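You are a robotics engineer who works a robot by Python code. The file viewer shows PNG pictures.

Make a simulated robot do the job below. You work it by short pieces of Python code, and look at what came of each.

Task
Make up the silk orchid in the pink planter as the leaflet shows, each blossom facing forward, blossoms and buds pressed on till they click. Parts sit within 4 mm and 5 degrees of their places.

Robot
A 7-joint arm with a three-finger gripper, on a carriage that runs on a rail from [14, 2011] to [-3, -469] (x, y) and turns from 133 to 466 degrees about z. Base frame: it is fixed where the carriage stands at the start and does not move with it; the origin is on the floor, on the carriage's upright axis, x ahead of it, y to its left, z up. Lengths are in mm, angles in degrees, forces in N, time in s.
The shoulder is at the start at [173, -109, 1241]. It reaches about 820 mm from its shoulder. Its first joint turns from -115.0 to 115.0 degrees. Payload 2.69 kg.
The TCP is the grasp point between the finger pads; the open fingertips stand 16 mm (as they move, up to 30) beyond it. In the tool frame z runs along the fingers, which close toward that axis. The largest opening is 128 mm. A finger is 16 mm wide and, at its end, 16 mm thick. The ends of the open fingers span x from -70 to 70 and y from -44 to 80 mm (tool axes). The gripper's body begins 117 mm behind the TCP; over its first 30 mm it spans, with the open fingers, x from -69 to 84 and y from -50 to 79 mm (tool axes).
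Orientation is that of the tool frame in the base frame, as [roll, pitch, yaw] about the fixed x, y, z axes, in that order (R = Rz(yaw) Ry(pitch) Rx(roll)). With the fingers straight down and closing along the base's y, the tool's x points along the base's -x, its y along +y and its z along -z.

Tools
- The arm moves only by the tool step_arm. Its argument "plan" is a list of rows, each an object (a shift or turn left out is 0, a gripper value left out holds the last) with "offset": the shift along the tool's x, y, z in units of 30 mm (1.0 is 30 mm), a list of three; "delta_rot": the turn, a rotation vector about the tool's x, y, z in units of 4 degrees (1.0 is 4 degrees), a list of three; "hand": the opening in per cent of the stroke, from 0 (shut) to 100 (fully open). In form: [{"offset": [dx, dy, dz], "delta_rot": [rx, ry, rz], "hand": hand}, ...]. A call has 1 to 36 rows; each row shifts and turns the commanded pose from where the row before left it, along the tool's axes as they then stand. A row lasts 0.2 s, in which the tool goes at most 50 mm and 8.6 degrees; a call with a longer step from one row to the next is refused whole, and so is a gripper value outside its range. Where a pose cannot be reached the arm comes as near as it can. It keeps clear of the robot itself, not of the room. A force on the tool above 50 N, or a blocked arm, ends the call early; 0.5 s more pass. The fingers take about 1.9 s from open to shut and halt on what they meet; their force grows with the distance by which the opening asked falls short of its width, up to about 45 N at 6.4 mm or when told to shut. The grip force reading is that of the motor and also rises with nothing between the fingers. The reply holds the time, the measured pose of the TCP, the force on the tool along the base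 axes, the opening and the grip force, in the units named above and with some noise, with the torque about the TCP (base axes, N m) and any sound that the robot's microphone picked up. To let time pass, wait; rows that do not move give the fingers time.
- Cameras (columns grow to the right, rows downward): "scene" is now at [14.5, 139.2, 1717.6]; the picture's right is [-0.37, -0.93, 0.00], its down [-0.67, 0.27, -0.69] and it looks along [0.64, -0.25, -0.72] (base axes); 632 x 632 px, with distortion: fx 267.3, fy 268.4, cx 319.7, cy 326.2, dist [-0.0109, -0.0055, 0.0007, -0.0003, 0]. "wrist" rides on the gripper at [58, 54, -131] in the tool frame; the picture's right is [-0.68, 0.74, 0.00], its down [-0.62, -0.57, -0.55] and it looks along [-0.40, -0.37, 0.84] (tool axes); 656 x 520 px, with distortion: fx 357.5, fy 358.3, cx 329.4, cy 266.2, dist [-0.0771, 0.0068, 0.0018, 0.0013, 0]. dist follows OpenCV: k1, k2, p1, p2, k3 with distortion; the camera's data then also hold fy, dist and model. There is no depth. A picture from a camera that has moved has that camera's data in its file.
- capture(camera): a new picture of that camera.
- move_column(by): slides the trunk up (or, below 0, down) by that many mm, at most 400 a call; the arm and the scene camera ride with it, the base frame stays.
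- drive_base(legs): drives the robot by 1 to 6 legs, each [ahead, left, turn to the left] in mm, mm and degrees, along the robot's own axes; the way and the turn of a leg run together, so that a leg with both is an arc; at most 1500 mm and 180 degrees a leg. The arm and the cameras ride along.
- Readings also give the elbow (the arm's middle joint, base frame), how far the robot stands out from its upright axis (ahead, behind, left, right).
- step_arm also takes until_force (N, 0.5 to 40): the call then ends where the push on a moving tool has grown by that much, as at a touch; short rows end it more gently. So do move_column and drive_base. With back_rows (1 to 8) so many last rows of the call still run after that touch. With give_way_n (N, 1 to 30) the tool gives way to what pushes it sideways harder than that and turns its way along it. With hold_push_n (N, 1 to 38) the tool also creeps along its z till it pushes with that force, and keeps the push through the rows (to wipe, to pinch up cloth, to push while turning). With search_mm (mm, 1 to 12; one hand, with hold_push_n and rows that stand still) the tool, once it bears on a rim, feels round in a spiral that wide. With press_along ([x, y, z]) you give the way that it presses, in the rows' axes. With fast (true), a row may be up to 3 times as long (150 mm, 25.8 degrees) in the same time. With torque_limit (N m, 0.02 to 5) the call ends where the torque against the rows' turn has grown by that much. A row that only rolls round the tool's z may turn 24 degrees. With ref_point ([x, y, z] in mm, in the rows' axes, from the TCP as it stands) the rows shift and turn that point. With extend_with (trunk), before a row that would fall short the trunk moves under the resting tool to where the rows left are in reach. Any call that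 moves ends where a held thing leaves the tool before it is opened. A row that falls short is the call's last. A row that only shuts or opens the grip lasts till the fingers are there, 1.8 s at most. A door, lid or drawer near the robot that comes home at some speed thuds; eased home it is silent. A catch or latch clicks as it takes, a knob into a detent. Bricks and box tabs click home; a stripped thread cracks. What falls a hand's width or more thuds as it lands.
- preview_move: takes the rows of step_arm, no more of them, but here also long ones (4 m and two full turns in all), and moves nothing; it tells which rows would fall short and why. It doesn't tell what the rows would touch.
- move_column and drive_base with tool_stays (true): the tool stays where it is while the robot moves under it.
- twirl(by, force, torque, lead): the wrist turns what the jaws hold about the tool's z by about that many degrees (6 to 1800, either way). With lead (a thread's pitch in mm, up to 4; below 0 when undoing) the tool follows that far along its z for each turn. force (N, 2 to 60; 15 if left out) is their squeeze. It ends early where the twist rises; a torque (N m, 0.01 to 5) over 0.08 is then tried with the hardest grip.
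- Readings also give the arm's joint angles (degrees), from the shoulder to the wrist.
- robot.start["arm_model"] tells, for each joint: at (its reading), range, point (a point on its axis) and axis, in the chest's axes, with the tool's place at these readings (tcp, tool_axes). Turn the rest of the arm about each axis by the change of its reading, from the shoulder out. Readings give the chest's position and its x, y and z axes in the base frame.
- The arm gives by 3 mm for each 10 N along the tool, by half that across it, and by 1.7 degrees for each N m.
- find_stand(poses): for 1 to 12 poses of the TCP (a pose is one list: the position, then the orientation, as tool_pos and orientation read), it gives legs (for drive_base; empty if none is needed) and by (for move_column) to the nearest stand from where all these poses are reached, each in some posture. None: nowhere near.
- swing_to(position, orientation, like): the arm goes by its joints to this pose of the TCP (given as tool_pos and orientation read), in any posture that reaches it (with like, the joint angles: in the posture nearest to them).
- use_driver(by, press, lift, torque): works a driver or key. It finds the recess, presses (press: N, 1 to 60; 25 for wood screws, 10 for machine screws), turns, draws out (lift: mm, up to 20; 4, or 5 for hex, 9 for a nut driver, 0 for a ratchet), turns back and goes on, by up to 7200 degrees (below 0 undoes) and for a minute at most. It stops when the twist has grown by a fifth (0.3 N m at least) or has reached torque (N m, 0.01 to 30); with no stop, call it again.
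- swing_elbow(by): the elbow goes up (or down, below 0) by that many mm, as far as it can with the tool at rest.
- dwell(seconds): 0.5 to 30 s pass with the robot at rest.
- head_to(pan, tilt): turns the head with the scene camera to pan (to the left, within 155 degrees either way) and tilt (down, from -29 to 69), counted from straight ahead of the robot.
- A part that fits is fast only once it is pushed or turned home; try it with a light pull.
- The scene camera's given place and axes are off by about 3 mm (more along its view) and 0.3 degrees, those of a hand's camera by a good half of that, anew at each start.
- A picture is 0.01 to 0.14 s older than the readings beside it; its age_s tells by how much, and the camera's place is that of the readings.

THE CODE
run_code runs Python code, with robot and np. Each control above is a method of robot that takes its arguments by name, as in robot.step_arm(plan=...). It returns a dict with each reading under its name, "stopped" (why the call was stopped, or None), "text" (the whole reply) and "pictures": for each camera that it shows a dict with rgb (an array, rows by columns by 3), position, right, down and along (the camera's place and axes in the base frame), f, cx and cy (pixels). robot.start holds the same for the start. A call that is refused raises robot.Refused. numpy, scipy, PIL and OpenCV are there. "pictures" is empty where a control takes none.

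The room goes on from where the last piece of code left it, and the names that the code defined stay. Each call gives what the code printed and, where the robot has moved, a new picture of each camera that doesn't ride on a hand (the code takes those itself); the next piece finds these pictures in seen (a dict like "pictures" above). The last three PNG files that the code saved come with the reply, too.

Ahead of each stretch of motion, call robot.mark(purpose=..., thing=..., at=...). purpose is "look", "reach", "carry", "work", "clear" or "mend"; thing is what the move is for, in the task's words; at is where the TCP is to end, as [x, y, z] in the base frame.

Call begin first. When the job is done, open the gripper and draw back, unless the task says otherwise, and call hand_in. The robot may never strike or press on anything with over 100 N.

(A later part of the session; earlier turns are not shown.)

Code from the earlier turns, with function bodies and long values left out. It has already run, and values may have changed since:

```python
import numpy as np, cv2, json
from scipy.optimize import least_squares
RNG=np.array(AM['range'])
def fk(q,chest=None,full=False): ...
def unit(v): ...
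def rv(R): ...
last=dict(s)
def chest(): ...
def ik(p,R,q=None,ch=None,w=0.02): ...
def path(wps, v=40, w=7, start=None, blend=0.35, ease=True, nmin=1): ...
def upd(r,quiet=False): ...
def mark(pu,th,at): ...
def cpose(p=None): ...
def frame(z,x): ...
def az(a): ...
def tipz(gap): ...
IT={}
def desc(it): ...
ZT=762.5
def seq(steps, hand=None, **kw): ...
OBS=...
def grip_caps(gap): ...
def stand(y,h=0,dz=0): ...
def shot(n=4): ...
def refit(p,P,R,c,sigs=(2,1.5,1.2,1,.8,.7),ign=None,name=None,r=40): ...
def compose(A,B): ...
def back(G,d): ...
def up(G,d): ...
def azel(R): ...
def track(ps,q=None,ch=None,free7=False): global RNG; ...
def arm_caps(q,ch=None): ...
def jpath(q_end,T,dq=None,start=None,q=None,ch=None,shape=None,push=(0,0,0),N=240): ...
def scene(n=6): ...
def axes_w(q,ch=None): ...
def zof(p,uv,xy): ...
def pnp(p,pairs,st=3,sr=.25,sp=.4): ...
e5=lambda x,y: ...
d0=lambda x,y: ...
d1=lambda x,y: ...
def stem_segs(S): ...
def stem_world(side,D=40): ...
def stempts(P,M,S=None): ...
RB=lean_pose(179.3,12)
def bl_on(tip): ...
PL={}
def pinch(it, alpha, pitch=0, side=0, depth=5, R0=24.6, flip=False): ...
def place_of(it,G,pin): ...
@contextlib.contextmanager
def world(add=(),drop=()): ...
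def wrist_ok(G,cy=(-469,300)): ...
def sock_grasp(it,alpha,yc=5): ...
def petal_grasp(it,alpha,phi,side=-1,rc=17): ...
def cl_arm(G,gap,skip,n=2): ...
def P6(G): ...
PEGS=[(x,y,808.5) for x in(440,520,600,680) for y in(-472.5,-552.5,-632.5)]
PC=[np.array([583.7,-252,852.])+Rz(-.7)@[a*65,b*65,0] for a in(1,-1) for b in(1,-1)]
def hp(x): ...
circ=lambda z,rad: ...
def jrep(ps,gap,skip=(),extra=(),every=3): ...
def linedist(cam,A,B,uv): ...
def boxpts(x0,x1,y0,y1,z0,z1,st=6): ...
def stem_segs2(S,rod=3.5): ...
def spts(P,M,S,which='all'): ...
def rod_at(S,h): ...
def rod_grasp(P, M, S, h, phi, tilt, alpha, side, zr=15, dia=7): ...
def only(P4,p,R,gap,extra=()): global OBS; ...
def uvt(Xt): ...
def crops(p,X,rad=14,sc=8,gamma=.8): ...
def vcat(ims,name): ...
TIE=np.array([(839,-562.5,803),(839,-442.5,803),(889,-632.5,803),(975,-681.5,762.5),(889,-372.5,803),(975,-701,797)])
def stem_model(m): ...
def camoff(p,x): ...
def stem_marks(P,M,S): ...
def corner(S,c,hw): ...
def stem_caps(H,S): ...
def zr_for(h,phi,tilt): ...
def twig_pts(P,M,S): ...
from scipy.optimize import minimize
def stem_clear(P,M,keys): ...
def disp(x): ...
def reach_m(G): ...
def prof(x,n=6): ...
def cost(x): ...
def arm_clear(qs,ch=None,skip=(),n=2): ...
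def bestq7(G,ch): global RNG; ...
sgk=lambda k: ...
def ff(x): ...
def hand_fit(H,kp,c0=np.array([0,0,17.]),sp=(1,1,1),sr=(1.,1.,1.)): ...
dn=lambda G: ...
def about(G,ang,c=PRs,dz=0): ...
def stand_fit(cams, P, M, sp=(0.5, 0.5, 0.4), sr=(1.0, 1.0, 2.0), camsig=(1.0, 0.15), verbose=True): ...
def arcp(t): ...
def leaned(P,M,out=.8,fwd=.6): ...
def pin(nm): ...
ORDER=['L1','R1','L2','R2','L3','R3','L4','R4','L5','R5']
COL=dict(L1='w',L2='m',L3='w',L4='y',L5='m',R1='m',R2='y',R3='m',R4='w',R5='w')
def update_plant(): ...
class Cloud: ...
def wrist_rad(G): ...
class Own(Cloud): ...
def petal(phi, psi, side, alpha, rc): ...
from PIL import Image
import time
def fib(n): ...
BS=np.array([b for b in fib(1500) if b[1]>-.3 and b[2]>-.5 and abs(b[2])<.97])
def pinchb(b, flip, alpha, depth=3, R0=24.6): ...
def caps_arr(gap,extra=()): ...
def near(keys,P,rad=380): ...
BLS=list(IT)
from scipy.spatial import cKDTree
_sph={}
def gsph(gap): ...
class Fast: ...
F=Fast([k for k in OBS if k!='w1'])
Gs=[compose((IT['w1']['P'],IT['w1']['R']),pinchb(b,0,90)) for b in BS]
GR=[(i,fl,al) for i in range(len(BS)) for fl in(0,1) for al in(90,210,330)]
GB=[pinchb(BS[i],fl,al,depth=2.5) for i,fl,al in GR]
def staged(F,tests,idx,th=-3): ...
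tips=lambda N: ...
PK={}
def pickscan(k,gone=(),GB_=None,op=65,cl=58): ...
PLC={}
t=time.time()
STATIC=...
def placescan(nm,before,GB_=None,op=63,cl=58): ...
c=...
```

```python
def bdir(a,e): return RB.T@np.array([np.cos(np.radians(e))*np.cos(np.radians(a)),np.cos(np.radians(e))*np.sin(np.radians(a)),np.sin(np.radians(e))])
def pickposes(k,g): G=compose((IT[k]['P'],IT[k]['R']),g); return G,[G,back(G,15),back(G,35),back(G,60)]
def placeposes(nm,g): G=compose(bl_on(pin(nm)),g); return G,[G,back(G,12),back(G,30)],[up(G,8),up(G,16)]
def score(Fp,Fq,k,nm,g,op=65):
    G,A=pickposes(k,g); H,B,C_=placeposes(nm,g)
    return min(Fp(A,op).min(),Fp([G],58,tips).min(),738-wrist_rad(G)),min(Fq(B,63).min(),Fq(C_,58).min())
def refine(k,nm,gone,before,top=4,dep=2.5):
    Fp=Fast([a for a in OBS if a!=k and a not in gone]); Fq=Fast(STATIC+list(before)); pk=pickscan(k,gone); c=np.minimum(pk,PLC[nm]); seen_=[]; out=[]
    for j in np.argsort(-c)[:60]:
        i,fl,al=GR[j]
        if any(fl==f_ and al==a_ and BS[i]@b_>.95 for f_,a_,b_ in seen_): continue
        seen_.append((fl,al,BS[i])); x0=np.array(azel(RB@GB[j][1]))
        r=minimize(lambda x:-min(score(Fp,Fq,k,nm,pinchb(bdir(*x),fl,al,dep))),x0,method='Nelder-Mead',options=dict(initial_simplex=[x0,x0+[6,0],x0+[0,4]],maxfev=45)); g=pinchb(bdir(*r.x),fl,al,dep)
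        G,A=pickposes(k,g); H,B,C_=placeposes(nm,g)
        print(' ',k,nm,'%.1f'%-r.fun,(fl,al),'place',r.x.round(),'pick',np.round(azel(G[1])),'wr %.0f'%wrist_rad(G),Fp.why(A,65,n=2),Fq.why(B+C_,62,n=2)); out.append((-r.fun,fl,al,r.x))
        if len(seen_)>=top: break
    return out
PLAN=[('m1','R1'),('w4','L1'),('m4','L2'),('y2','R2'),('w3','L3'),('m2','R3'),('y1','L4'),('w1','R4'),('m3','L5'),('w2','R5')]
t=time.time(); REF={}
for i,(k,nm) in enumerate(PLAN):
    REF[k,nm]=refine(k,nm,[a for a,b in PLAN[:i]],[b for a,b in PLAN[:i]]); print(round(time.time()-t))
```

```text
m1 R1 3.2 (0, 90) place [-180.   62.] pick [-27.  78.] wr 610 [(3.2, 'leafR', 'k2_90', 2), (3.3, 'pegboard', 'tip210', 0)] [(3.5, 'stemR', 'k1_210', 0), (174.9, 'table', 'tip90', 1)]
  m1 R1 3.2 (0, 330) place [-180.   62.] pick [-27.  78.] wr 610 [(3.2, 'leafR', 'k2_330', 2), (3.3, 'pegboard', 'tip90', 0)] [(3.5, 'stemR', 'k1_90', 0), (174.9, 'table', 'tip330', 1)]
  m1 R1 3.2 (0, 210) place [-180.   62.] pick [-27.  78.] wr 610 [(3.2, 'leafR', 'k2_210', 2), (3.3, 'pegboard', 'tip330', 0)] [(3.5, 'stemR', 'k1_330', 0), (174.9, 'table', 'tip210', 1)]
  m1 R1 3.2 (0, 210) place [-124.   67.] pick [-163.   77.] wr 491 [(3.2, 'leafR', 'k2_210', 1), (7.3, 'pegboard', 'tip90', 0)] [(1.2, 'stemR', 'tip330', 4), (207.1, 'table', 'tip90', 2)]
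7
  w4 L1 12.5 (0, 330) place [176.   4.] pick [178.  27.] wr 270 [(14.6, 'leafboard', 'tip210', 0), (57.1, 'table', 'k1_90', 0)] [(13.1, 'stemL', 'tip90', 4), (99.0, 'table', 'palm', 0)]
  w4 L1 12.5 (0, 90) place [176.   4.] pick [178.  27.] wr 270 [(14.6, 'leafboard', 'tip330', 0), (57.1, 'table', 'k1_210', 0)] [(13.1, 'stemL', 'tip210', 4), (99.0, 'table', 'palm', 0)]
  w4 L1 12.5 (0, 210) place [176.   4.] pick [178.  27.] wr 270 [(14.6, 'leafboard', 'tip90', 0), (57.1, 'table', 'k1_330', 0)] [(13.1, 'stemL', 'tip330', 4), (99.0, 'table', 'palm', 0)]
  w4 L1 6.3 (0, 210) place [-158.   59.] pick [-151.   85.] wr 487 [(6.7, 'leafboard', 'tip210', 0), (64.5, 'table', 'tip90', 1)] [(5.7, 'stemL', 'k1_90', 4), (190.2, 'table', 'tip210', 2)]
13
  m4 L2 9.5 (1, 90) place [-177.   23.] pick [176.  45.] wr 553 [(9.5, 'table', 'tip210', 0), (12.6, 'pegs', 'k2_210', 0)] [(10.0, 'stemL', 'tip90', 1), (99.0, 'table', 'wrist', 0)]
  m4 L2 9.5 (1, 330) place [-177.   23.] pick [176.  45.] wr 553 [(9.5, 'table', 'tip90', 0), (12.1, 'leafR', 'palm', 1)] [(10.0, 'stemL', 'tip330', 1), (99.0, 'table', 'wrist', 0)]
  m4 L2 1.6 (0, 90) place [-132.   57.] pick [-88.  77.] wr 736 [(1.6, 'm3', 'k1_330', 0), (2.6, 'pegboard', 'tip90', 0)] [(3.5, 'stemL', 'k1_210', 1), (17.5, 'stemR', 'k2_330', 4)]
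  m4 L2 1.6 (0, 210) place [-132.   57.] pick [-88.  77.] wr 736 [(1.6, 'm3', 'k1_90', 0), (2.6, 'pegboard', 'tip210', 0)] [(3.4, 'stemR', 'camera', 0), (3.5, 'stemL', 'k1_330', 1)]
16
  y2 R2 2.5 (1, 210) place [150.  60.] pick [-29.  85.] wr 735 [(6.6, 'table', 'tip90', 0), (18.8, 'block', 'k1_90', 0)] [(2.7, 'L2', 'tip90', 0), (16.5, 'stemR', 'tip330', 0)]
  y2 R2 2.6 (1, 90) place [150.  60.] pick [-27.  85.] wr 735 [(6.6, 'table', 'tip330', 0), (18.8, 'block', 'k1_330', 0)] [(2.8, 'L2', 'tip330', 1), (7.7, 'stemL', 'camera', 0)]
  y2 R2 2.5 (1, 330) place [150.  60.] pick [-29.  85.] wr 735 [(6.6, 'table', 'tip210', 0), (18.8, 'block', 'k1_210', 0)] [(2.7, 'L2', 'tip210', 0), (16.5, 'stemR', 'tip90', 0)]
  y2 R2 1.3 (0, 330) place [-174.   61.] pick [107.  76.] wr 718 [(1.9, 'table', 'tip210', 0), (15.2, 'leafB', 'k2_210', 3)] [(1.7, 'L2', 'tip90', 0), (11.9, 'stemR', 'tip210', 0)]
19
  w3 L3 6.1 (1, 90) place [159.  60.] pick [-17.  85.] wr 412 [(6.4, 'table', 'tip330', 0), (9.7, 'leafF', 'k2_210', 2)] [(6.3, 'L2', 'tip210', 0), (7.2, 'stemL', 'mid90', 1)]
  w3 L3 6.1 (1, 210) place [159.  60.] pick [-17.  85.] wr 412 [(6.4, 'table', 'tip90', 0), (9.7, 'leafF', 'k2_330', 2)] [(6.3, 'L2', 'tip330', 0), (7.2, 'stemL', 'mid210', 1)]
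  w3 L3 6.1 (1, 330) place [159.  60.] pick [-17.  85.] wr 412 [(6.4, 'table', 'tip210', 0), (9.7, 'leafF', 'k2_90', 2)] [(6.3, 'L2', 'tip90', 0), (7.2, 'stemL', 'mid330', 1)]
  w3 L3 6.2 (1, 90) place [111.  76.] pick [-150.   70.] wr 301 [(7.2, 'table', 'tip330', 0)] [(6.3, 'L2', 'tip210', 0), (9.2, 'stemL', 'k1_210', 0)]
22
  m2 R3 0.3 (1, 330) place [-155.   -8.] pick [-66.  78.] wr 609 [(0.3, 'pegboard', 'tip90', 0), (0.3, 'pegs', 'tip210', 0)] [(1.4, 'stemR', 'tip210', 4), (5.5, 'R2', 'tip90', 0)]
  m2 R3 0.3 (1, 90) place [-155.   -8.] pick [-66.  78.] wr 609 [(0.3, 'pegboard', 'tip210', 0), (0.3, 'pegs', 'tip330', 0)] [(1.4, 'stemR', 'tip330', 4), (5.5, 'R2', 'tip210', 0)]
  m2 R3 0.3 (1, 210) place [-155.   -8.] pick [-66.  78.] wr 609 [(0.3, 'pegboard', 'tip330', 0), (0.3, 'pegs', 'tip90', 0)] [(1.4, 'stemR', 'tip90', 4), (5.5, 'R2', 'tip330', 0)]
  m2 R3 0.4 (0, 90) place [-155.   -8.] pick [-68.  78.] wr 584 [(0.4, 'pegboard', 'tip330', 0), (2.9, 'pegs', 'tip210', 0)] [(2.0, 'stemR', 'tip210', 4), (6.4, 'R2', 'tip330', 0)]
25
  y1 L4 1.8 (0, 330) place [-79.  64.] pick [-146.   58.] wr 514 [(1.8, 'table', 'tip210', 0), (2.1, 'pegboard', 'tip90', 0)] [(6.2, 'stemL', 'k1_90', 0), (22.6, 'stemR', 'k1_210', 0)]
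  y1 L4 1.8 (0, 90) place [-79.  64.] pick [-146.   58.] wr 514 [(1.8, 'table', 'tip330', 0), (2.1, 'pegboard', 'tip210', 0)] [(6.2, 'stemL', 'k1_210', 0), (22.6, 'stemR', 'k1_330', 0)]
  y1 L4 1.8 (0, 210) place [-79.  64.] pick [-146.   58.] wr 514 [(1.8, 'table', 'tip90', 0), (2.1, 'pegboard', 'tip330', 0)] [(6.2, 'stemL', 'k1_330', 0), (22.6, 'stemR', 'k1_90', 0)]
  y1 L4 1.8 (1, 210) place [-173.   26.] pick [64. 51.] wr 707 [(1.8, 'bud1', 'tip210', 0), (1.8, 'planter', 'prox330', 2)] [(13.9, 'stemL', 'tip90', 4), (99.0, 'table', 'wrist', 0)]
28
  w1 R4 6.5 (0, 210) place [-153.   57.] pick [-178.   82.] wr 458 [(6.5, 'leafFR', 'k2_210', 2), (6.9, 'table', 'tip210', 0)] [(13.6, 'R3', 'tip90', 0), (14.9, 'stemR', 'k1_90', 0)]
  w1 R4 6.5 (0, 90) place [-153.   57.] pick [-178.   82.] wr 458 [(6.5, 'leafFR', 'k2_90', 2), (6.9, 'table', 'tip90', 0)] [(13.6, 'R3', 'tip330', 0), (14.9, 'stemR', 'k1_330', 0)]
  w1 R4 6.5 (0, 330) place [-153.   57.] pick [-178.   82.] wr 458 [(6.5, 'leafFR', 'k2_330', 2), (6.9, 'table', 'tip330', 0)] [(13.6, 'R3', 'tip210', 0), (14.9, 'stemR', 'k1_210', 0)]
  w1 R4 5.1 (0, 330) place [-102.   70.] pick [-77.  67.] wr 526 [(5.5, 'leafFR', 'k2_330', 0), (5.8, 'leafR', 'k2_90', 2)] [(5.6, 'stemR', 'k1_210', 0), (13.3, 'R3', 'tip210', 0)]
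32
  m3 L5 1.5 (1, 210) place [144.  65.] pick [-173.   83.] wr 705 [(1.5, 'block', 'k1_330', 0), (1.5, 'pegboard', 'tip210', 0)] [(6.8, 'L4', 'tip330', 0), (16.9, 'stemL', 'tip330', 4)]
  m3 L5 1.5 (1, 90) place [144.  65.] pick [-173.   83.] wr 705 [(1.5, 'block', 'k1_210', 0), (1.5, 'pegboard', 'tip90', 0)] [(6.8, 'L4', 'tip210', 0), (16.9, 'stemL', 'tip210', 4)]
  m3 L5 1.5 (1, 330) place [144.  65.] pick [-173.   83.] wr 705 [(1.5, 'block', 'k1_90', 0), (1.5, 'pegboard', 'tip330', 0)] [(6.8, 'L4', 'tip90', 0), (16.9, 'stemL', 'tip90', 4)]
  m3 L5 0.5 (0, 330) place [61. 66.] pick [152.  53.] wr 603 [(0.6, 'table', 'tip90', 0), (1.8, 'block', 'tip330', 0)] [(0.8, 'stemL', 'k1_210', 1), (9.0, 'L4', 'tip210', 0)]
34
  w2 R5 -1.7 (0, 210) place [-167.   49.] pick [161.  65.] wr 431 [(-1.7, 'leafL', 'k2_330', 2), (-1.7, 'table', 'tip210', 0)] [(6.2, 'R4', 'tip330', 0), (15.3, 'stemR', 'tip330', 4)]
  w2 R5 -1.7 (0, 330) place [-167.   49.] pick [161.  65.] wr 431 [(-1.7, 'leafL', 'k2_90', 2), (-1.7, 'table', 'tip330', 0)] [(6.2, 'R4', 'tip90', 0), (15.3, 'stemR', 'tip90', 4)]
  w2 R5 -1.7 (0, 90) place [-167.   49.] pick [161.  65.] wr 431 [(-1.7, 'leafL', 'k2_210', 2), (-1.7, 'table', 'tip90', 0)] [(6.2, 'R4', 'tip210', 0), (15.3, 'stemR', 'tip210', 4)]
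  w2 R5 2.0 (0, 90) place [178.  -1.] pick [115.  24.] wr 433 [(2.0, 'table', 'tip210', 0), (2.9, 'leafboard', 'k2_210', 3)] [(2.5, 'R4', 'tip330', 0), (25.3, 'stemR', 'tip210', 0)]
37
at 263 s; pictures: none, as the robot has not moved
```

```python
def pin2(th,p,fl,alpha,depth=2.5,R0=24.6,off=0):
    # blossom frame. th: pinch axis turned from the blossom's x; p: 0 face-on, 90 from the top; fl 1: third finger above/behind
    U=az(th+90); Z=np.array([0,0,1.]); c_,s_=np.cos(np.radians(p)),np.sin(np.radians(p)); b=c_*Z+s_*U; f=fl*(c_*U-s_*Z)
    R=frame(-b,f)@frame([0,0,1],az(alpha)).T; r=(R0+8)/.866
    return -R@(-az(alpha)*(r/2-off)+np.array([0,0,tipz(58)-depth])),R
G2=[(th,p,fl) for th in range(-90,90,5) for p in range(-40,121,5) for fl in(1,-1)]
GB2=[pin2(th,p,fl,90) for th,p,fl in G2]
nocam=lambda N:N!='camera'
def scan2(k,nm,gone,before,top=3,GBx=None,G2x=None,dep=2.5):
    GBx=GBx or GB2; G2x=G2x or G2
    B0=(IT[k]['P'],IT[k]['R']); Fp=Fast([a for a in OBS if a!=k and a not in gone]); Gw=[compose(B0,g) for g in GBx]
    idx=np.where((np.array([wrist_rad(g) for g in Gw])<738)&(np.array([g[1][2,2] for g in Gw])<-.05))[0]
    c=staged(Fp,[(lambda j:Gw[j],65,tips),(lambda j:Gw[j],65,nocam),(lambda j:back(Gw[j],20),65,nocam),(lambda j:back(Gw[j],50),65,nocam)],idx,th=-4); idx=idx[c>-4]; c=c[c>-4]
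    B1=bl_on(pin(nm)); Fq=Fast(STATIC+list(before)); Hw={j:compose(B1,GBx[j]) for j in idx}
    c2=staged(Fq,[(lambda j:Hw[j],62,nocam),(lambda j:up(Hw[j],8),58,nocam),(lambda j:up(Hw[j],16),58,nocam),(lambda j:back(Hw[j],12),62,nocam),(lambda j:back(Hw[j],30),62,nocam)],idx,th=-4)
    m=np.minimum(c,c2); seen_=[]; out=[]
    for i in np.argsort(-m):
        th,p,fl=G2x[idx[i]]
        if any(fl==f_ and abs(th-t_)<30 and abs(p-p_)<30 for t_,p_,f_ in seen_): continue
        seen_.append((th,p,fl)); x0=np.array([th,p],float)
        def sc(x):
            g=pin2(*x,fl,90,dep); G,A=pickposes(k,g); H,B,C_=placeposes(nm,g)
            return -min(Fp(A,65,nocam).min(),Fp([G],58,tips).min(),738-wrist_rad(G),Fq(B,62,nocam).min(),Fq(C_,58,nocam).min())
        r=minimize(sc,x0,method='Nelder-Mead',options=dict(initial_simplex=[x0,x0+[3,0],x0+[0,3]],maxfev=35))
        g=pin2(*r.x,fl,90,dep); G,A=pickposes(k,g); H,B,C_=placeposes(nm,g); cams=[]
        for al in(90,210,330):
            g_=pin2(*r.x,fl,al,dep); cm=lambda N:N=='camera'; cams.append(round(min(Fp(pickposes(k,g_)[1],65,cm).min(),Fq(placeposes(nm,g_)[1],62,cm).min())))
        print(' ',k,nm,'%.1f'%-r.fun,'th,p,fl',r.x.round(),fl,'place',np.round(azel(H[1])),'pick',np.round(azel(G[1])),'wr %.0f'%wrist_rad(G),'cam',cams,[w[:3] for w in Fp.why(A,65,n=2)],[w[:3] for w in Fq.why(B+C_,62,n=1)]); out.append((-r.fun,*r.x,fl))
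        if len(seen_)>=top: break
    return out
t=time.time()
for a_ in [('m4','R1',[],[]),('m1','R1',[],[]),('m1','L2',['m4'],['R1','L1']),('m1','L2',['m4','y2'],['R1','L1','R2']),('m4','L2',['m1','y2'],['R1','L1','R2']),('y2','R2',['m4'],['R1','L1']),('y2','R2',['m4','m1'],['R1','L1','L2']),('y1','R2',['m4','m1'],['R1','L1']),('m2','L2',['m4','m1'],['R1','L1']),('m2','R3',['m4','m1'],ORDER[:4]),('m3','R3',['m4','m1','m2','y1','y2'],ORDER[:4]),('m3','L5',['m4','m1','m2','y1','y2'],ORDER[:8]),('w2','L1',['w4'],[]),('w2','R5',['w4'],ORDER[:9]),('w2','R4',['w4'],ORDER[:7]),('w1','L1',[],[]),('y1','L4',['m1','m4','y2','w1'],ORDER[:6])]:
    scan2(*a_,top=2); print(round(time.time()-t))
```

```text
m4 R1 4.5 th,p,fl [-1. 13.] 1 place [180.  25.] pick [171.  46.] wr 559 cam [22, -17, 22] [(4.5, 'table', 'tip330'), (4.7, 'leafR', 'prox330')] [(4.2, 'stemR', 'tip330')]
  m4 R1 0.6 th,p,fl [-36.  48.] -1 place [-142.   47.] pick [-127.   71.] wr 677 cam [22, 22, 22] [(0.6, 'table', 'tip330'), (1.5, 'pegboard', 'tip90')] [(2.3, 'stemR', 'tip210')]
2
  m1 R1 4.7 th,p,fl [-3. 36.] -1 place [-178.   48.] pick [21. 70.] wr 648 cam [-7, 22, 22] [(-6.7, 'stemR', 'camera'), (4.8, 'table', 'tip90')] [(3.2, 'stemR', 'tip210')]
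  m1 R1 3.3 th,p,fl [-20.  66.] -1 place [-124.   68.] pick [-162.   77.] wr 491 cam [22, 22, 22] [(3.5, 'leafR', 'k2_90'), (7.4, 'pegboard', 'tip330')] [(1.2, 'stemR', 'tip210')]
5
  m1 L2 9.8 th,p,fl [-15.  44.] 1 place [-163.   54.] pick [40. 80.] wr 568 cam [22, 22, 22] [(10.1, 'bud1', 'k1_330'), (10.1, 'pegboard', 'tip330')] [(14.2, 'stemL', 'mid90')]
  m1 L2 8.9 th,p,fl [-13.  70.] -1 place [-127.   75.] pick [-132.   75.] wr 504 cam [22, 22, 22] [(9.0, 'leafR', 'k2_90'), (9.0, 'pegboard', 'tip210')] [(9.1, 'stemL', 'k2_210')]
8
  m1 L2 5.3 th,p,fl [-25.  41.] 1 place [-156.   48.] pick [67. 75.] wr 555 cam [22, 21, 22] [(5.3, 'pegboard', 'tip210'), (7.2, 'stemR', 'wrist')] [(4.7, 'R2', 'tip210')]
  m1 L2 2.0 th,p,fl [-10.  37.] -1 place [-171.   49.] pick [31. 73.] wr 629 cam [-11, 22, 22] [(-11.2, 'stemR', 'camera'), (2.0, 'leafR', 'k2_90')] [(2.0, 'R2', 'tip330')]
12
  m4 L2 5.9 th,p,fl [-23.  16.] 1 place [-174.   26.] pick [179.  49.] wr 569 cam [22, -21, 22] [(5.9, 'table', 'tip210'), (9.1, 'block', 'tip90')] [(4.6, 'R2', 'tip210')]
  m4 L2 0.6 th,p,fl [-36.  48.] -1 place [-141.   47.] pick [-127.   71.] wr 677 cam [22, 22, 22] [(0.6, 'table', 'tip330'), (1.6, 'pegboard', 'tip90')] [(0.9, 'R2', 'k1_330')]
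13
  y2 R2 9.1 th,p,fl [12. 50.] 1 place [161.  60.] pick [45. 85.] wr 727 cam [21, 22, 15] [(9.5, 'table', 'tip330'), (21.1, 'block', 'k1_330')] [(15.2, 'stemR', 'mid90')]
  y2 R2 9.2 th,p,fl [12. 69.] -1 place [130.  75.] pick [-134.   76.] wr 684 cam [22, 22, 22] [(9.3, 'table', 'tip210'), (27.2, 'planter', 'k2_330')] [(9.9, 'stemR', 'k1_330')]
15
  y2 R2 2.8 th,p,fl [18. 53.] 1 place [150.  60.] pick [-26.  85.] wr 735 cam [8, 22, 22] [(6.6, 'table', 'tip330'), (18.8, 'block', 'k1_330')] [(2.8, 'L2', 'tip330')]
  y2 R2 1.7 th,p,fl [-5. 45.] -1 place [-175.   57.] pick [95. 75.] wr 732 cam [22, 22, 22] [(1.9, 'table', 'tip330'), (11.4, 'leafB', 'k2_330')] [(1.7, 'L2', 'tip210')]
16
  y1 R2 1.7 th,p,fl [-26.  73.] -1 place [-105.   64.] pick [-157.   68.] wr 543 cam [-3, 22, 22] [(-3.0, 'stemR', 'camera'), (1.7, 'table', 'tip330')] [(0.8, 'stemR', 'k2_330')]
  y1 R2 -0.5 th,p,fl [ 5. 47.] 1 place [172.  59.] pick [ 3. 74.] wr 712 cam [22, 22, 22] [(-0.5, 'table', 'tip330'), (0.2, 'pegboard', 'tip330')] [(7.2, 'stemR', 'mid90')]
18
  m2 L2 0.5 th,p,fl [ 53. -31.] 1 place [-156.   -7.] pick [-73.  78.] wr 581 cam [22, 22, 22] [(0.5, 'pegboard', 'tip330'), (2.9, 'pegs', 'tip210')] [(2.2, 'L1', 'tip330')]
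  m2 L2 0.3 th,p,fl [ 53. -41.] -1 place [-148.  -13.] pick [-24.  77.] wr 638 cam [22, 22, -16] [(0.3, 'pegs', 'tip330'), (0.4, 'pegboard', 'tip210')] [(-0.2, 'stemR', 'k1_90')]
20
  m2 R3 0.4 th,p,fl [ 53. -31.] 1 place [-156.   -7.] pick [-70.  78.] wr 583 cam [22, 22, 22] [(0.5, 'pegboard', 'tip330'), (2.9, 'pegs', 'tip210')] [(2.0, 'stemR', 'tip210')]
  m2 R3 0.3 th,p,fl [ 53. -32.] -1 place [-155.   -8.] pick [-67.  78.] wr 608 cam [22, 22, 22] [(0.3, 'pegboard', 'tip210'), (0.4, 'pegs', 'tip330')] [(1.4, 'stemR', 'tip330')]
22
  m3 R3 -0.5 th,p,fl [-3. 87.] -1 place [-20.  80.] pick [110.  54.] wr 704 cam [22, 22, 22] [(-0.5, 'table', 'tip330'), (-0.1, 'block', 'k1_330')] [(-1.2, 'stemR', 'k1_210')]
  m3 R3 -1.7 th,p,fl [25. 61.] 1 place [129.  62.] pick [-162.   76.] wr 672 cam [18, 22, 22] [(-1.6, 'pegboard', 'tip90'), (-1.5, 'table', 'tip90')] [(-1.3, 'R2', 'tip330')]
23
  m3 L5 1.5 th,p,fl [ 3. 90.] -1 place [14. 77.] pick [122.  53.] wr 668 cam [22, 22, 22] [(1.5, 'stemR', 'wrist'), (2.6, 'block', 'tip90')] [(1.5, 'L4', 'tip330')]
  m3 L5 1.3 th,p,fl [20. 51.] 1 place [150.  57.] pick [-109.   81.] wr 730 cam [22, 22, 22] [(1.3, 'block', 'k1_210'), (1.3, 'pegboard', 'tip90')] [(8.5, 'L4', 'tip210')]
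24
  w2 L1 5.3 th,p,fl [  2. -10.] 1 place [180.   2.] pick [117.  26.] wr 428 cam [22, -23, 22] [(5.3, 'table', 'tip210'), (5.5, 'leafboard', 'k2_330')] [(4.6, 'stemL', 'tip210')]
  w2 L1 -0.5 th,p,fl [35. 41.] -1 place [149.  43.] pick [75. 68.] wr 566 cam [22, 6, 22] [(-0.5, 'table', 'tip210'), (-0.3, 'leafL', 'prox210')] [(3.9, 'stemL', 'tip330')]
26
  w2 R5 2.3 th,p,fl [ -5. -13.] 1 place [178.  -1.] pick [115.  23.] wr 433 cam [22, -24, 22] [(2.3, 'leafboard', 'k2_210'), (2.3, 'table', 'tip210')] [(2.3, 'R4', 'tip330')]
  w2 R5 0.5 th,p,fl [31.  3.] 1 place [178.  14.] pick [118.  38.] wr 452 cam [22, 2, 22] [(0.5, 'leafL', 'k2_90'), (0.5, 'table', 'tip330')] [(0.5, 'R4', 'tip330')]
28
  w2 R4 8.4 th,p,fl [15. -3.] 1 place [180.  10.] pick [119.  33.] wr 434 cam [22, -12, 22] [(8.4, 'leafboard', 'k2_330'), (8.4, 'planter', 'tip90')] [(14.6, 'stemR', 'tip210')]
  w2 R4 -0.5 th,p,fl [35. 41.] -1 place [149.  43.] pick [75. 68.] wr 566 cam [22, 6, 22] [(-0.5, 'table', 'tip210'), (-0.3, 'leafL', 'prox210')] [(8.0, 'L4', 'k1_210')]
30
  w1 L1 5.8 th,p,fl [-17.  49.] -1 place [-156.   57.] pick [169.  83.] wr 464 cam [22, 22, 22] [(5.8, 'leafFR', 'prox90'), (6.1, 'table', 'tip90')] [(5.9, 'stemL', 'k1_210')]
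  w1 L1 1.5 th,p,fl [  2. -23.] 1 place [-180.  -11.] pick [132.  14.] wr 318 cam [-16, -31, 22] [(-15.6, 'leafF', 'camera'), (1.5, 'leafFR', 'prox90')] [(4.3, 'stemL', 'tip210')]
32
  y1 L4 1.7 th,p,fl [-26.  79.] -1 place [-91.  64.] pick [-150.   63.] wr 527 cam [16, 22, 22] [(1.7, 'table', 'tip330'), (2.2, 'pegboard', 'tip210')] [(8.5, 'stemL', 'k1_210')]
  y1 L4 1.9 th,p,fl [-26.  95.] -1 place [-58.  59.] pick [-140.   48.] wr 494 cam [22, 22, 22] [(1.9, 'pegboard', 'tip210'), (1.9, 'table', 'tip330')] [(2.0, 'stemL', 'k1_210')]
33
at 263 s; pictures: none, as the robot has not moved
```

```python
S0=cpose(); print(last['joint angles'],last['stands out'],RNG.T)
B1=back(S0,95); Fall=Fast(list(OBS)); print('retreat',Fall.why([back(S0,d) for d in range(10,100,10)],22))
for k,nm,th,p,fl in[('m1','R1',-3,36,-1),('m1','R1',-3,44,-1),('m4','R1',-1,13,1)]:
  for al in(90,210,330):
    g=pin2(th,p,fl,al); G,A=pickposes(k,g); H,_,_=placeposes(nm,g)
    ps=path([B1,back(G,110),G],start=S0); tr=track(ps,free7=True); ps2=path([back(G,130),(H[0]+[-50,0,20],H[1]),H],start=G); tr2=track(ps2,q=tr[-1,:7].clip(RNG[:,0],RNG[:,1]) if abs(tr[-1,6])<172 else tr[-1,:7],free7=True)
    print(k,p,al,len(ps),tr[-1].round(),len(ps2),tr2[-1].round(),'turn %.0f %.0f'%(np.linalg.norm(rv(G[1]@S0[1].T)),np.linalg.norm(rv(H[1]@G[1].T))))
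```

```text
[49.2, -50.4, 70.8, 87.4, -63.7, -78.0, -72.0] [691.0, 218.0, 2690.0, 218.0] [[-112. -135.  -18.    2. -164. -164. -172.]
 [ 112.  135.  155.  147.  164.  164.  172.]]
retreat [(0.6, 'stemR', 'tip210', 0), (189.7, 'table', 'k1_90', 5)]
m1 36 90 25 [  47.  -64.  104.    2. -142. -116.  -82.    0.] 25 [ 105. -135.   86.    2. -164.  -83. -213.   63.] turn 128 134
m1 36 210 27 [ -52.   62.   89.   34. -164.  -89.  122.    0.] 25 [-112.  116.   85.    2. -149.  -90.   -5.   88.] turn 143 134
m1 36 330 18 [  25.  -37.   77.   65. -164.  -68.   15.    0.] 25 [ 105. -135.   86.    2. -164.  -83.  -93.   63.] turn 81 134
m1 44 90 25 [  60.  -76.   89.   33. -152.  -86.  -98.    0.] 25 [ 104. -135.   86.    2. -164.  -86. -210.   41.] turn 127 134
m1 44 210 26 [  27.  -36.   70.   79. -164.  -51.  124.    0.] 25 [ 104. -135.   86.    2. -164.  -86.   30.   41.] turn 139 134
m1 44 330 17 [  28.  -38.   70.   79. -164.  -52.    4.    0.] 25 [ 104. -135.   86.    2. -164.  -86.  -90.   41.] turn 74 134
m4 13 90 25 [  35.  -53.   79.   84. -146.   33. -132.    0.] 11 [  46. -104.   54.  126. -142.   77. -110.    0.] turn 126 25
m4 13 210 27 [ 26. -42.  77.  90.  44. -37. -47.   0.] 11 [ 38. -97.  54. 132.  82. -80.  -1.   0.] turn 140 25
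m4 13 330 17 [  33.  -51.   78.   85.   50.  -34. -173.    0.] 11 [  49. -107.   55.  123.   82.  -76. -129.    0.] turn 74 25
at 263 s; pictures: none, as the robot has not moved
```

```python
PLAN2=[('m1','R1',-3,38,-1),('m4','R1',-1,13,1),('y2','R2',12,50,1),('w4','L1',0,-8,1),('m4','L2',-23,16,1),('m1','L2',-25,41,1),('w3','L3',12,50,1),('m2','R3',53,-31,1),('y1','L4',-26,79,-1),('w2','R4',15,-3,1),('m3','L5',20,51,1),('w1','R5',-26,80,-1)]
def nat(G,q3=80,ch=None):
    # both wrist families, the elbow as the arm tends to keep it
    ch=ch or chest(); out=[]
    global RNG
    old=RNG.copy(); RNG=RNG.copy(); RNG[6]=[-720,720]; RNG[4]=[-720,720]
    try:
        for q5,q6 in[(0,60),(90,60),(-90,60),(180,60)]:
            q_=np.array([45,-55,q3,90,q5,q6,0.]); r=least_squares(lambda x:np.r_[fk(x,ch)[0]-G[0],3*rv(fk(x,ch)[1]@G[1].T),.3*(x[2]-q3),.02*(x[:2]-q_[:2])],q_,bounds=(RNG[:,0],RNG[:,1]))
            if np.linalg.norm(r.fun[:6])<1: q_=r.x; break
        else: return None
    finally: RNG=old
    w=lambda a:(a+180)%360-180
    if q_[5]<0: q_=q_+[0,0,0,0,180,-2*q_[5],180]
    q_[4]=w(q_[4]); q_[6]=w(q_[6]); return q_
for k,nm,th,p,fl in PLAN2:
    g=pin2(th,p,fl,90); G,A=pickposes(k,g); H,_,_=placeposes(nm,g); a,b=nat(G),nat(H)
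    print(k,nm,None if a is None else a.round(),None if b is None else b.round())
print(np.round(fk(np.array(last['joint angles']),chest(),True)[2]),last['elbow'])
```

```text
m1 R1 [ 38. -53.  80.  56. -21.  74.  37.] [  95. -135.   55.   85.  -82.   29.   13.]
m4 R1 [  41.  -60.   80.   79. -122.   31. -122.] [  86. -135.   61.   99. -136.   63. -126.]
y2 R2 None [  74. -120.   80.    2.  -60.  103.  100.]
w4 L1 [-28. -48.  83.  88. -79.  71. -92.] [  30. -105.   79.   87. -132.  100. -134.]
m4 L2 [  48.  -64.   80.   74. -133.   20. -100.] [  78. -135.   58.   85. -118.   54. -120.]
m1 L2 [  70.  -93.   80.   53.  -31.   70. -111.] [  95. -135.   57.   62.  -24.   27.  177.]
w3 L3 [  97. -135.   78.   58.  -10.   54.  -90.] [ 32. -90.  78.   2. -67. 114. 103.]
m2 R3 [  86.  -82.   80.   54.   -2.   60. -155.] [  66. -106.   76.  126.  126.  164.  151.]
y1 L4 [ 79. -96.  79.  63.  23.  14.  26.] [ 62. -92.  71.   2. -15. 112. -85.]
w2 R4 None [  76. -135.   52.  104.  -90.   83. -103.]
m3 L5 None [ 12. -71.  70.   2. -83. 133.  83.]
w1 R5 [ 87. -97.  79.  65.  33.  50. -69.] [  80.  -94.   69.    2.  -19.  126. -106.]
[[  57. -465. 1102.]
 [ 162. -581. 1182.]
 [ 162. -581. 1202.]
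 [ 444. -569. 1263.]
 [ 505. -566. 1207.]
 [ 563. -564. 1060.]
 [ 576. -500. 1035.]] [442.4, -569.3, 1263.6]
at 263 s; pictures: none, as the robot has not moved
```

```python
def nat(G,ch=None):
    ch=ch or chest(); W=G[0]-280*G[1][:,2]; q_=np.array([49,-50,71,87.])
    def f_(x):
        J=fk(np.r_[x,0,0,0],ch,True)[2]; d=unit(W-J[2]); n=np.cross(d,[0,0,1.]); return np.r_[J[5]-W,.02*((J[3]-J[2])@n),.02*(x-q_)]
    r=least_squares(f_,q_,bounds=(RNG[:4,0],RNG[:4,1])); e=np.linalg.norm(r.fun[:3])
    if e>6: return 'out %.0f'%e
    for s5 in(0,120,-120):
        r2=least_squares(lambda x:rv(fk(np.r_[r.x,x],ch)[1]@G[1].T),[s5,60,0.])
        if r2.cost<.1: break
    w=lambda a:(a+180)%360-180; x=w(r2.x)
    if x[1]<0: x=np.array([x[0]+180,-x[1],x[2]+180])
    return np.r_[r.x,w(x)]
PLAN2=[('m1','R1',-3,38,-1),('m4','R1',-1,13,1),('y2','R2',12,69,-1),('y2','R2',12,55,1),('w4','L1',0,-8,1),('m4','L2',-23,16,1),('m1','L2',-25,41,1),('w3','L3',12,50,1),('m2','R3',53,-31,1),('y1','L4',-26,79,-1),('w2','R4',15,-3,1),('m3','L5',20,51,1),('m3','L5',24,55,1),('w1','R5',-26,80,-1)]
fmt=lambda a:a if isinstance(a,str) else str(a.round().astype(int).tolist())
print(chest()[0],stand(-462,1.3,-59)[0])
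for y,h,dz in[(-462,1.3,-59),(-440,25,-90),(-380,25,-90)]:
    print('stand',y,h,dz); ch=stand(y,h,dz)
    for k,nm,th,p,fl in PLAN2:
        g=pin2(th,p,fl,90); G,A=pickposes(k,g); H,_,_=placeposes(nm,g); print(' ',k,nm,fl,fmt(nat(G,ch)),fmt(nat(H,ch)))
```

```text
[  -3.3 -465.8 1201.8] [  -3.17 -462.   1202.3 ]
stand -462 1.3 -59
  m1 R1 -1 [32, -44, 77, 64, -20, 67, 38] [43, -92, 40, 125, -126, 37, 65]
  m4 R1 1 [37, -55, 79, 82, -128, 33, -116] [37, -96, 54, 133, -99, 81, -59]
  y2 R2 -1 [21, -32, 83, 48, 2, 44, 36] [29, -72, 43, 78, -37, 73, -61]
  y2 R2 1 [9, -20, 89, 33, -18, 68, -143] [33, -79, 40, 86, -48, 59, 137]
  w4 L1 1 [-6, -75, 88, 69, -66, 72, -107] [16, -92, 77, 99, -134, 103, -126]
  m4 L2 1 [40, -53, 77, 82, -145, 25, -87] [35, -99, 45, 120, -95, 67, -61]
  m1 L2 1 [40, -61, 66, 90, -29, 42, -97] [43, -90, 34, 112, -105, 20, -97]
  w3 L3 1 [37, -82, 61, 114, 23, 9, -93] [15, -71, 48, 67, -54, 73, 138]
  m2 R3 1 [55, -47, 67, 88, 12, 36, -163] [40, -81, 82, 140, -63, 180, -34]
  y1 L4 -1 [46, -59, 69, 98, 148, 16, -104] [37, -66, 37, 75, 7, 68, -85]
  w2 R4 1 out 22 [36, -104, 44, 131, -81, 95, -81]
  m3 L5 1 [10, 0, 97, 16, -13, 78, -83] [3, -60, 47, 53, -63, 98, 116]
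  m3 L5 1 [28, -23, 87, 41, -2, 53, -76] [-5, -51, 50, 46, -66, 107, 105]
  w1 R5 -1 [51, -57, 68, 101, 64, 36, -103] [49, -61, 31, 80, 5, 78, -104]
stand -440 25 -90
  m1 R1 -1 [54, -37, 70, 71, -22, 67, 33] [61, -78, 30, 138, -138, 37, 70]
  m4 R1 1 [58, -45, 72, 92, -140, 33, -109] [56, -84, 47, 147, -105, 88, -52]
  y2 R2 -1 [46, -28, 77, 54, 3, 45, 30] [50, -64, 34, 87, -36, 71, -65]
  y2 R2 1 [37, -20, 82, 39, -18, 68, -147] [53, -69, 30, 96, -47, 55, 134]
  w4 L1 1 [21, -76, 78, 89, -74, 71, -96] [34, -84, 70, 119, -140, 107, -115]
  m4 L2 1 [60, -43, 71, 90, -159, 25, -79] [52, -88, 35, 136, -102, 68, -55]
  m1 L2 1 [60, -50, 59, 98, -32, 40, -100] [61, -78, 24, 123, -118, 16, -92]
  w3 L3 1 [55, -68, 53, 128, 62, 4, -134] [39, -68, 38, 79, -53, 69, 137]
  m2 R3 1 [74, -34, 62, 89, 6, 42, -168] [70, -73, 77, 147, -83, 180, -47]
  y1 L4 -1 [65, -47, 62, 105, 143, 18, -90] [57, -55, 30, 80, 6, 73, -92]
  w2 R4 1 [-6, -28, 98, 37, -80, 103, -164] [53, -93, 34, 147, -86, 98, -74]
  m3 L5 1 out 10 [29, -60, 38, 62, -61, 95, 115]
  m3 L5 1 [50, -16, 84, 39, -4, 59, -83] [24, -52, 42, 55, -65, 105, 105]
  w1 R5 -1 [70, -43, 62, 106, 54, 38, -103] [67, -47, 26, 80, 1, 87, -112]
stand -380 25 -90
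  m1 R1 -1 [58, -34, 71, 70, -24, 67, 28] [66, -73, 29, 143, -155, 39, 77]
  m4 R1 1 [62, -42, 72, 92, -152, 32, -105] [72, -90, 47, 147, -114, 90, -53]
  y2 R2 -1 [50, -27, 77, 54, 4, 46, 23] [57, -64, 30, 94, -35, 65, -68]
  y2 R2 1 [42, -19, 82, 41, -18, 67, -152] [59, -69, 27, 103, -46, 49, 132]
  w4 L1 1 [27, -81, 75, 102, -80, 73, -83] [38, -84, 71, 130, -146, 114, -107]
  m4 L2 1 [64, -39, 71, 89, -173, 24, -73] [57, -85, 33, 146, -112, 73, -46]
  m1 L2 1 [64, -46, 59, 99, -35, 38, -104] [67, -75, 21, 128, -147, 15, -70]
  w3 L3 1 [60, -64, 53, 133, 138, 4, 141] [46, -71, 32, 89, -53, 62, 139]
  m2 R3 1 [76, -28, 65, 81, 1, 49, -173] [77, -62, 77, 147, 68, 180, 113]
  y1 L4 -1 [69, -43, 62, 104, 119, 19, -92] [62, -53, 28, 83, 6, 75, -100]
  w2 R4 1 [11, -45, 90, 55, -76, 93, -151] [72, -103, 34, 147, -95, 98, -74]
  m3 L5 1 out 24 [39, -67, 32, 74, -59, 87, 118]
  m3 L5 1 [45, -3, 92, 20, -9, 74, -94] [35, -61, 36, 67, -61, 97, 109]
  w1 R5 -1 [73, -39, 63, 103, 43, 42, -102] [70, -43, 27, 78, -1, 92, -121]
at 263 s; pictures: none, as the robot has not moved
```

```python
k,nm='m1','R1'; g=pin2(-3,39,-1,210); G,A=pickposes(k,g); H,B,C_=placeposes(nm,g)
Fp=Fast([a for a in OBS if a!=k]); Fq=Fast(STATIC); print(Fp.why(A,65),Fq.why(B,62),Fq.why(C_,58))
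for bk,dz in[(95,0),(110,0)]:
  B1=back(S0,bk); qa=track(path([B1],start=S0))[-1,:7]
  for d in(70,100):
    T=back(G,d); qn=nat(T); qb,e=ik(*T,qn,w=.002); qs=[qa+(qb-qa)*t for t in np.linspace(0,1,25)]; ps=[fk(q_,chest()) for q_ in qs]
    print(bk,d,qa.round(),qb.round(),round(e,1),Fall.why(ps,40),Fall.why(ps[12:],65,n=1),np.round([p_[0] for p_ in ps[::4]]).astype(int).tolist(),arm_clear(qs[::3]))
```

```text
[(4.6, 'leafR', 'prox210', 0), (5.0, 'pegboard', 'tip330', 0), (8.1, 'table', 'tip210', 0)] [(8.7, 'stemR', 'k1_330', 0), (154.9, 'table', 'tip210', 0)] [(5.2, 'stemR', 'tip330', 1), (163.9, 'table', 'tip210', 0)]
95 70 [ 56. -46.  65.  90. -73. -84. -67.] [ 31. -44.  69.  62. -22.  78. -87.] 0.0 [(6.1, 'leafR', 'mid210', 24), (6.7, 'bud1', 'tip90', 22), (20.3, 'pegs', 'tip90', 18)] [(6.6, 'leafR', 'mid210', 12)] [[596, -394, 996], [713, -424, 956], [781, -479, 924], [791, -530, 896], [747, -551, 871], [668, -523, 859], [576, -448, 876]] [(38.8, 'stemR', 'j6', 8), (135.9, 'leafR', 'j6', 8)]
95 100 [ 56. -46.  65.  90. -73. -84. -67.] [ 30. -43.  67.  60. -25.  84. -89.] 0.0 [(6.3, 'leafR', 'k1_210', 24), (21.8, 'stemR', 'tip210', 0), (87.0, 'table', 'tip210', 20)] [(6.0, 'leafR', 'k1_210', 12)] [[596, -394, 996], [718, -427, 959], [789, -486, 933], [800, -540, 910], [756, -559, 891], [677, -527, 884], [585, -446, 905]] [(42.1, 'stemR', 'j6', 8), (164.6, 'leafR', 'j6', 8)]
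110 70 [ 57. -45.  64.  90. -74. -85. -66.] [ 31. -44.  69.  62. -22.  78. -87.] 0.0 [(6.1, 'leafR', 'mid210', 24), (6.9, 'bud1', 'tip210', 23), (22.0, 'pegs', 'tip90', 19)] [(6.6, 'leafR', 'mid210', 12)] [[594, -408, 1002], [713, -436, 962], [783, -489, 930], [793, -539, 901], [750, -557, 874], [670, -527, 861], [576, -448, 876]] [(38.8, 'stemR', 'j6', 8), (135.9, 'leafR', 'j6', 8)]
110 100 [ 57. -45.  64.  90. -74. -85. -66.] [ 30. -43.  67.  60. -25.  84. -89.] 0.0 [(6.3, 'leafR', 'k1_210', 24), (88.4, 'table', 'tip210', 20)] [(6.0, 'leafR', 'k1_210', 12)] [[594, -408, 1002], [718, -439, 965], [791, -497, 938], [802, -548, 915], [759, -566, 895], [678, -531, 885], [585, -446, 905]] [(42.1, 'stemR', 'j6', 8), (164.6, 'leafR', 'j6', 8)]
at 263 s; pictures: none, as the robot has not moved
```

```python
Fs=Fast(['stemR','stemL']); best=[]
for gp in(22,26):
  for dx in(-4,-2,0,2,4):
    for dz in(-3,0,3,6):
      for sl in(0,.08,.16):
        ps=[(back(S0,d)[0]+min(1,d/15)*np.array([dx,0,dz])+[0,0,sl*d],S0[1]) for d in range(0,101,5)]; c=Fs(ps,gp); best.append((round(c[2:].min(),1),round(c[:2].min(),1),gp,dx,dz,sl))
print(sorted(best)[::-1][:8]); print([b for b in best if b[3:]==(0,0,0)]); print(Fs([S0],22),Fs([S0],26))
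```

```text
[(np.float64(3.9), np.float64(2.5), 26, -2, 3, 0), (np.float64(3.9), np.float64(2.5), 26, -2, 0, 0.16), (np.float64(3.9), np.float64(2.5), 26, -2, 0, 0.08), (np.float64(3.9), np.float64(2.5), 26, -2, 0, 0), (np.float64(3.9), np.float64(2.5), 26, -2, -3, 0.16), (np.float64(3.6), np.float64(2.5), 26, -2, 3, 0.08), (np.float64(3.1), np.float64(2.5), 26, -2, -3, 0.08), (np.float64(2.9), np.float64(2.5), 26, -2, 3, 0.16)]
[(np.float64(0.6), np.float64(0.5), 22, 0, 0, 0), (np.float64(2.6), np.float64(2.5), 26, 0, 0, 0)]
[0.49] [2.49]
at 263 s; pictures: none, as the robot has not moved
```

```python
zt=S0[1][:,2]; mark('clear','brown stem',back(S0,112)[0])
seq([{'g':26}],quiet=True)
seq([-zt*12+[-1.5,0,0],-zt*30,-zt*32,{'d':-zt*24,'g':65},-zt*14])
T=(G[0]+[8,-14,100],G[1]); qa=np.array(last['joint angles']); qb,e=ik(*T,nat(T),w=.002); qs=[qa+(qb-qa)*t for t in np.linspace(0,1,25)]; ps=[fk(q_,chest()) for q_ in qs]
chk=Fall.why(ps,65); print(qb.round(),e,chk,Fp.why(path([back(G,30),G],start=T,v=8),65))
if chk[0][0]>8 and not last['stopped']:
    mark('reach','magenta blossom',G[0]); upd(robot.swing_to(position=P6(T)[:3],orientation=P6(T)[3:],like=[float(x) for x in qb]))
    p=shot(); pm1=p; it=refit(p,IT['m1']['P'],IT['m1']['R'],'m',name='fit.png'); print(desc(IT['m1']))
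    Image.fromarray(np.clip(p['rgb'],0,255).astype(np.uint8)).resize((1312,1040),Image.LANCZOS).save('wrist_now.png')
```

```text
t 265.5 pos [591.9, -411.4, 999.9] ori [-113.2, -25.6, -0.3] F [-0.2, 0.4, -0.4] T [0.0, 0.01, -0.01] gap 64.5 gf 0.0 
 q [56.7, -44.8, 64.1, 91.0, -74.6, -84.5, -66.6] chest [-3.2, -466.1, 1201.9]  
  >> joints allow a turn about the tool's z of: [240.0, -160.0]
[ 36. -48.  63.  68. -23.  79. -88.] 3.5593012696960914e-08 [(10.5, 'leafR', 'k1_210', 24), (21.0, 'bud1', 'tip210', 23), (90.4, 'table', 'tip90', 18)] [(0.6, 'leafR', 'k2_210', 6), (5.0, 'pegboard', 'tip330', 13), (8.1, 'table', 'tip210', 13)]
t 269.5 pos [564.0, -468.0, 910.4] ori [164.3, -7.8, -100.1] F [0.3, 0.1, 0.4] T [0.0, 0.0, 0.01] gap 64.5 gf 0.0 
 q [34.2, -45.9, 62.2, 69.0, -23.1, 78.4, -87.5] chest [-3.6, -467.0, 1200.2]  
P [ 540.87 -468.93  795.97] az 41.0 el 35.0 roll 9.7 rms 9.1 | in tool [ -9.65  -9.38 116.28] normal [-0.55 -0.32 -0.77] up [ 0.67  0.38 -0.64]
P [ 538.72 -469.24  795.19] az 40.7 el 35.7 roll 11.9
at 269 s; pictures: scene, fit.png, wrist_now.png
```

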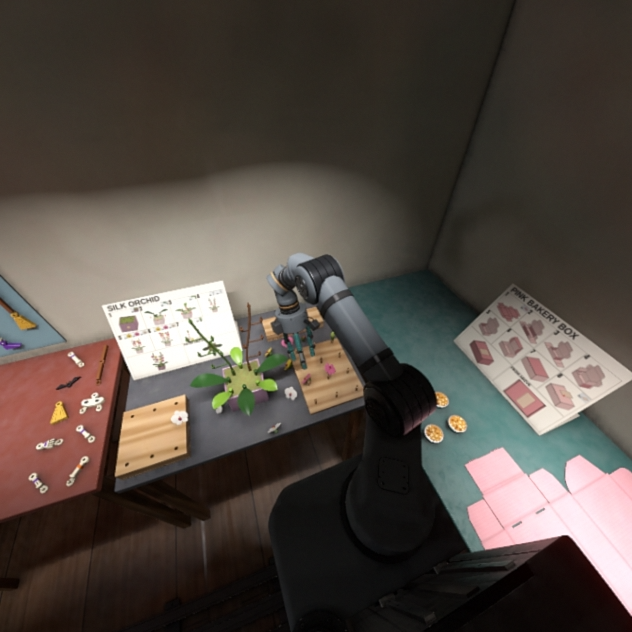

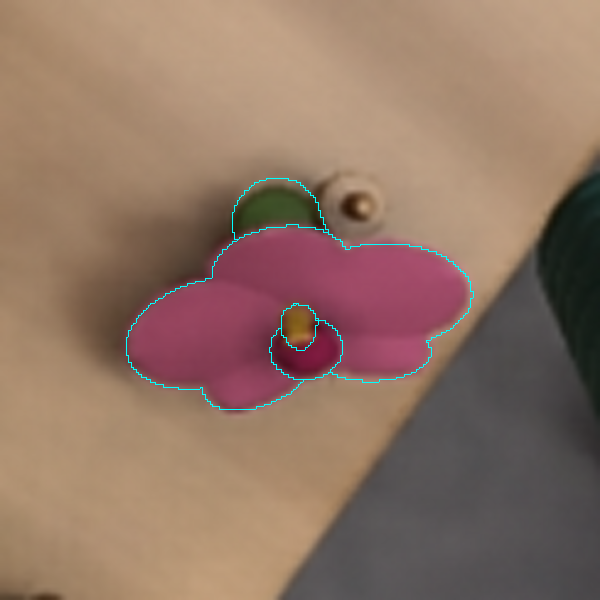

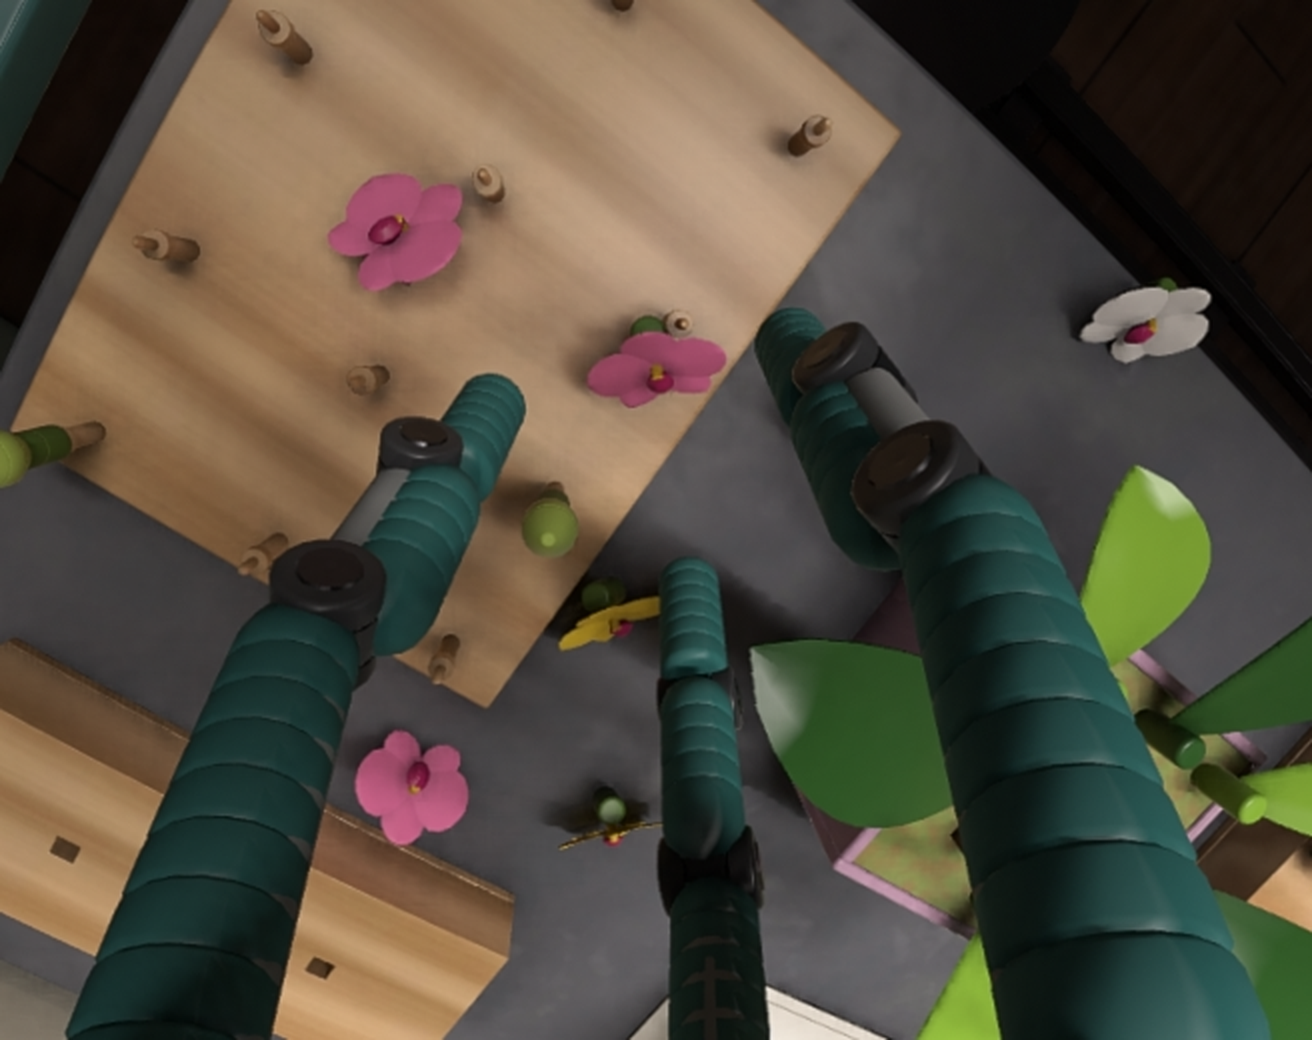

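```python
print(PEGS,TIE)
X=np.array([[520,-472.5,808.5],[440,-472.5,808.5],[520,-552.5,808.5],[600,-632.5,808.5],[600,-552.5,808.5],[680,-552.5,808.5],[680,-472.5,808.5],[839,-442.5,803],[839,-562.5,803]])
vcat([crops(p,X[:5],rad=14,sc=9),crops(p,X[5:],rad=14,sc=9)],'c.png')
```

```text
[(440, -472.5, 808.5), (440, -552.5, 808.5), (440, -632.5, 808.5), (520, -472.5, 808.5), (520, -552.5, 808.5), (520, -632.5, 808.5), (600, -472.5, 808.5), (600, -552.5, 808.5), (600, -632.5, 808.5), (680, -472.5, 808.5), (680, -552.5, 808.5), (680, -632.5, 808.5)] [[ 839.  -562.5  803. ]
 [ 839.  -442.5  803. ]
 [ 889.  -632.5  803. ]
 [ 975.  -681.5  762.5]
 [ 889.  -372.5  803. ]
 [ 975.  -701.   797. ]]
[[343.3, 156.9], [414.4, 56.0], [242.6, 82.4], [69.9, 117.2], [178.2, 187.2]]
[[123.4, 281.5], [220.4, 336.4], [163.1, 481.1], [35.1, 422.2]]
at 269 s; pictures: c.png
```

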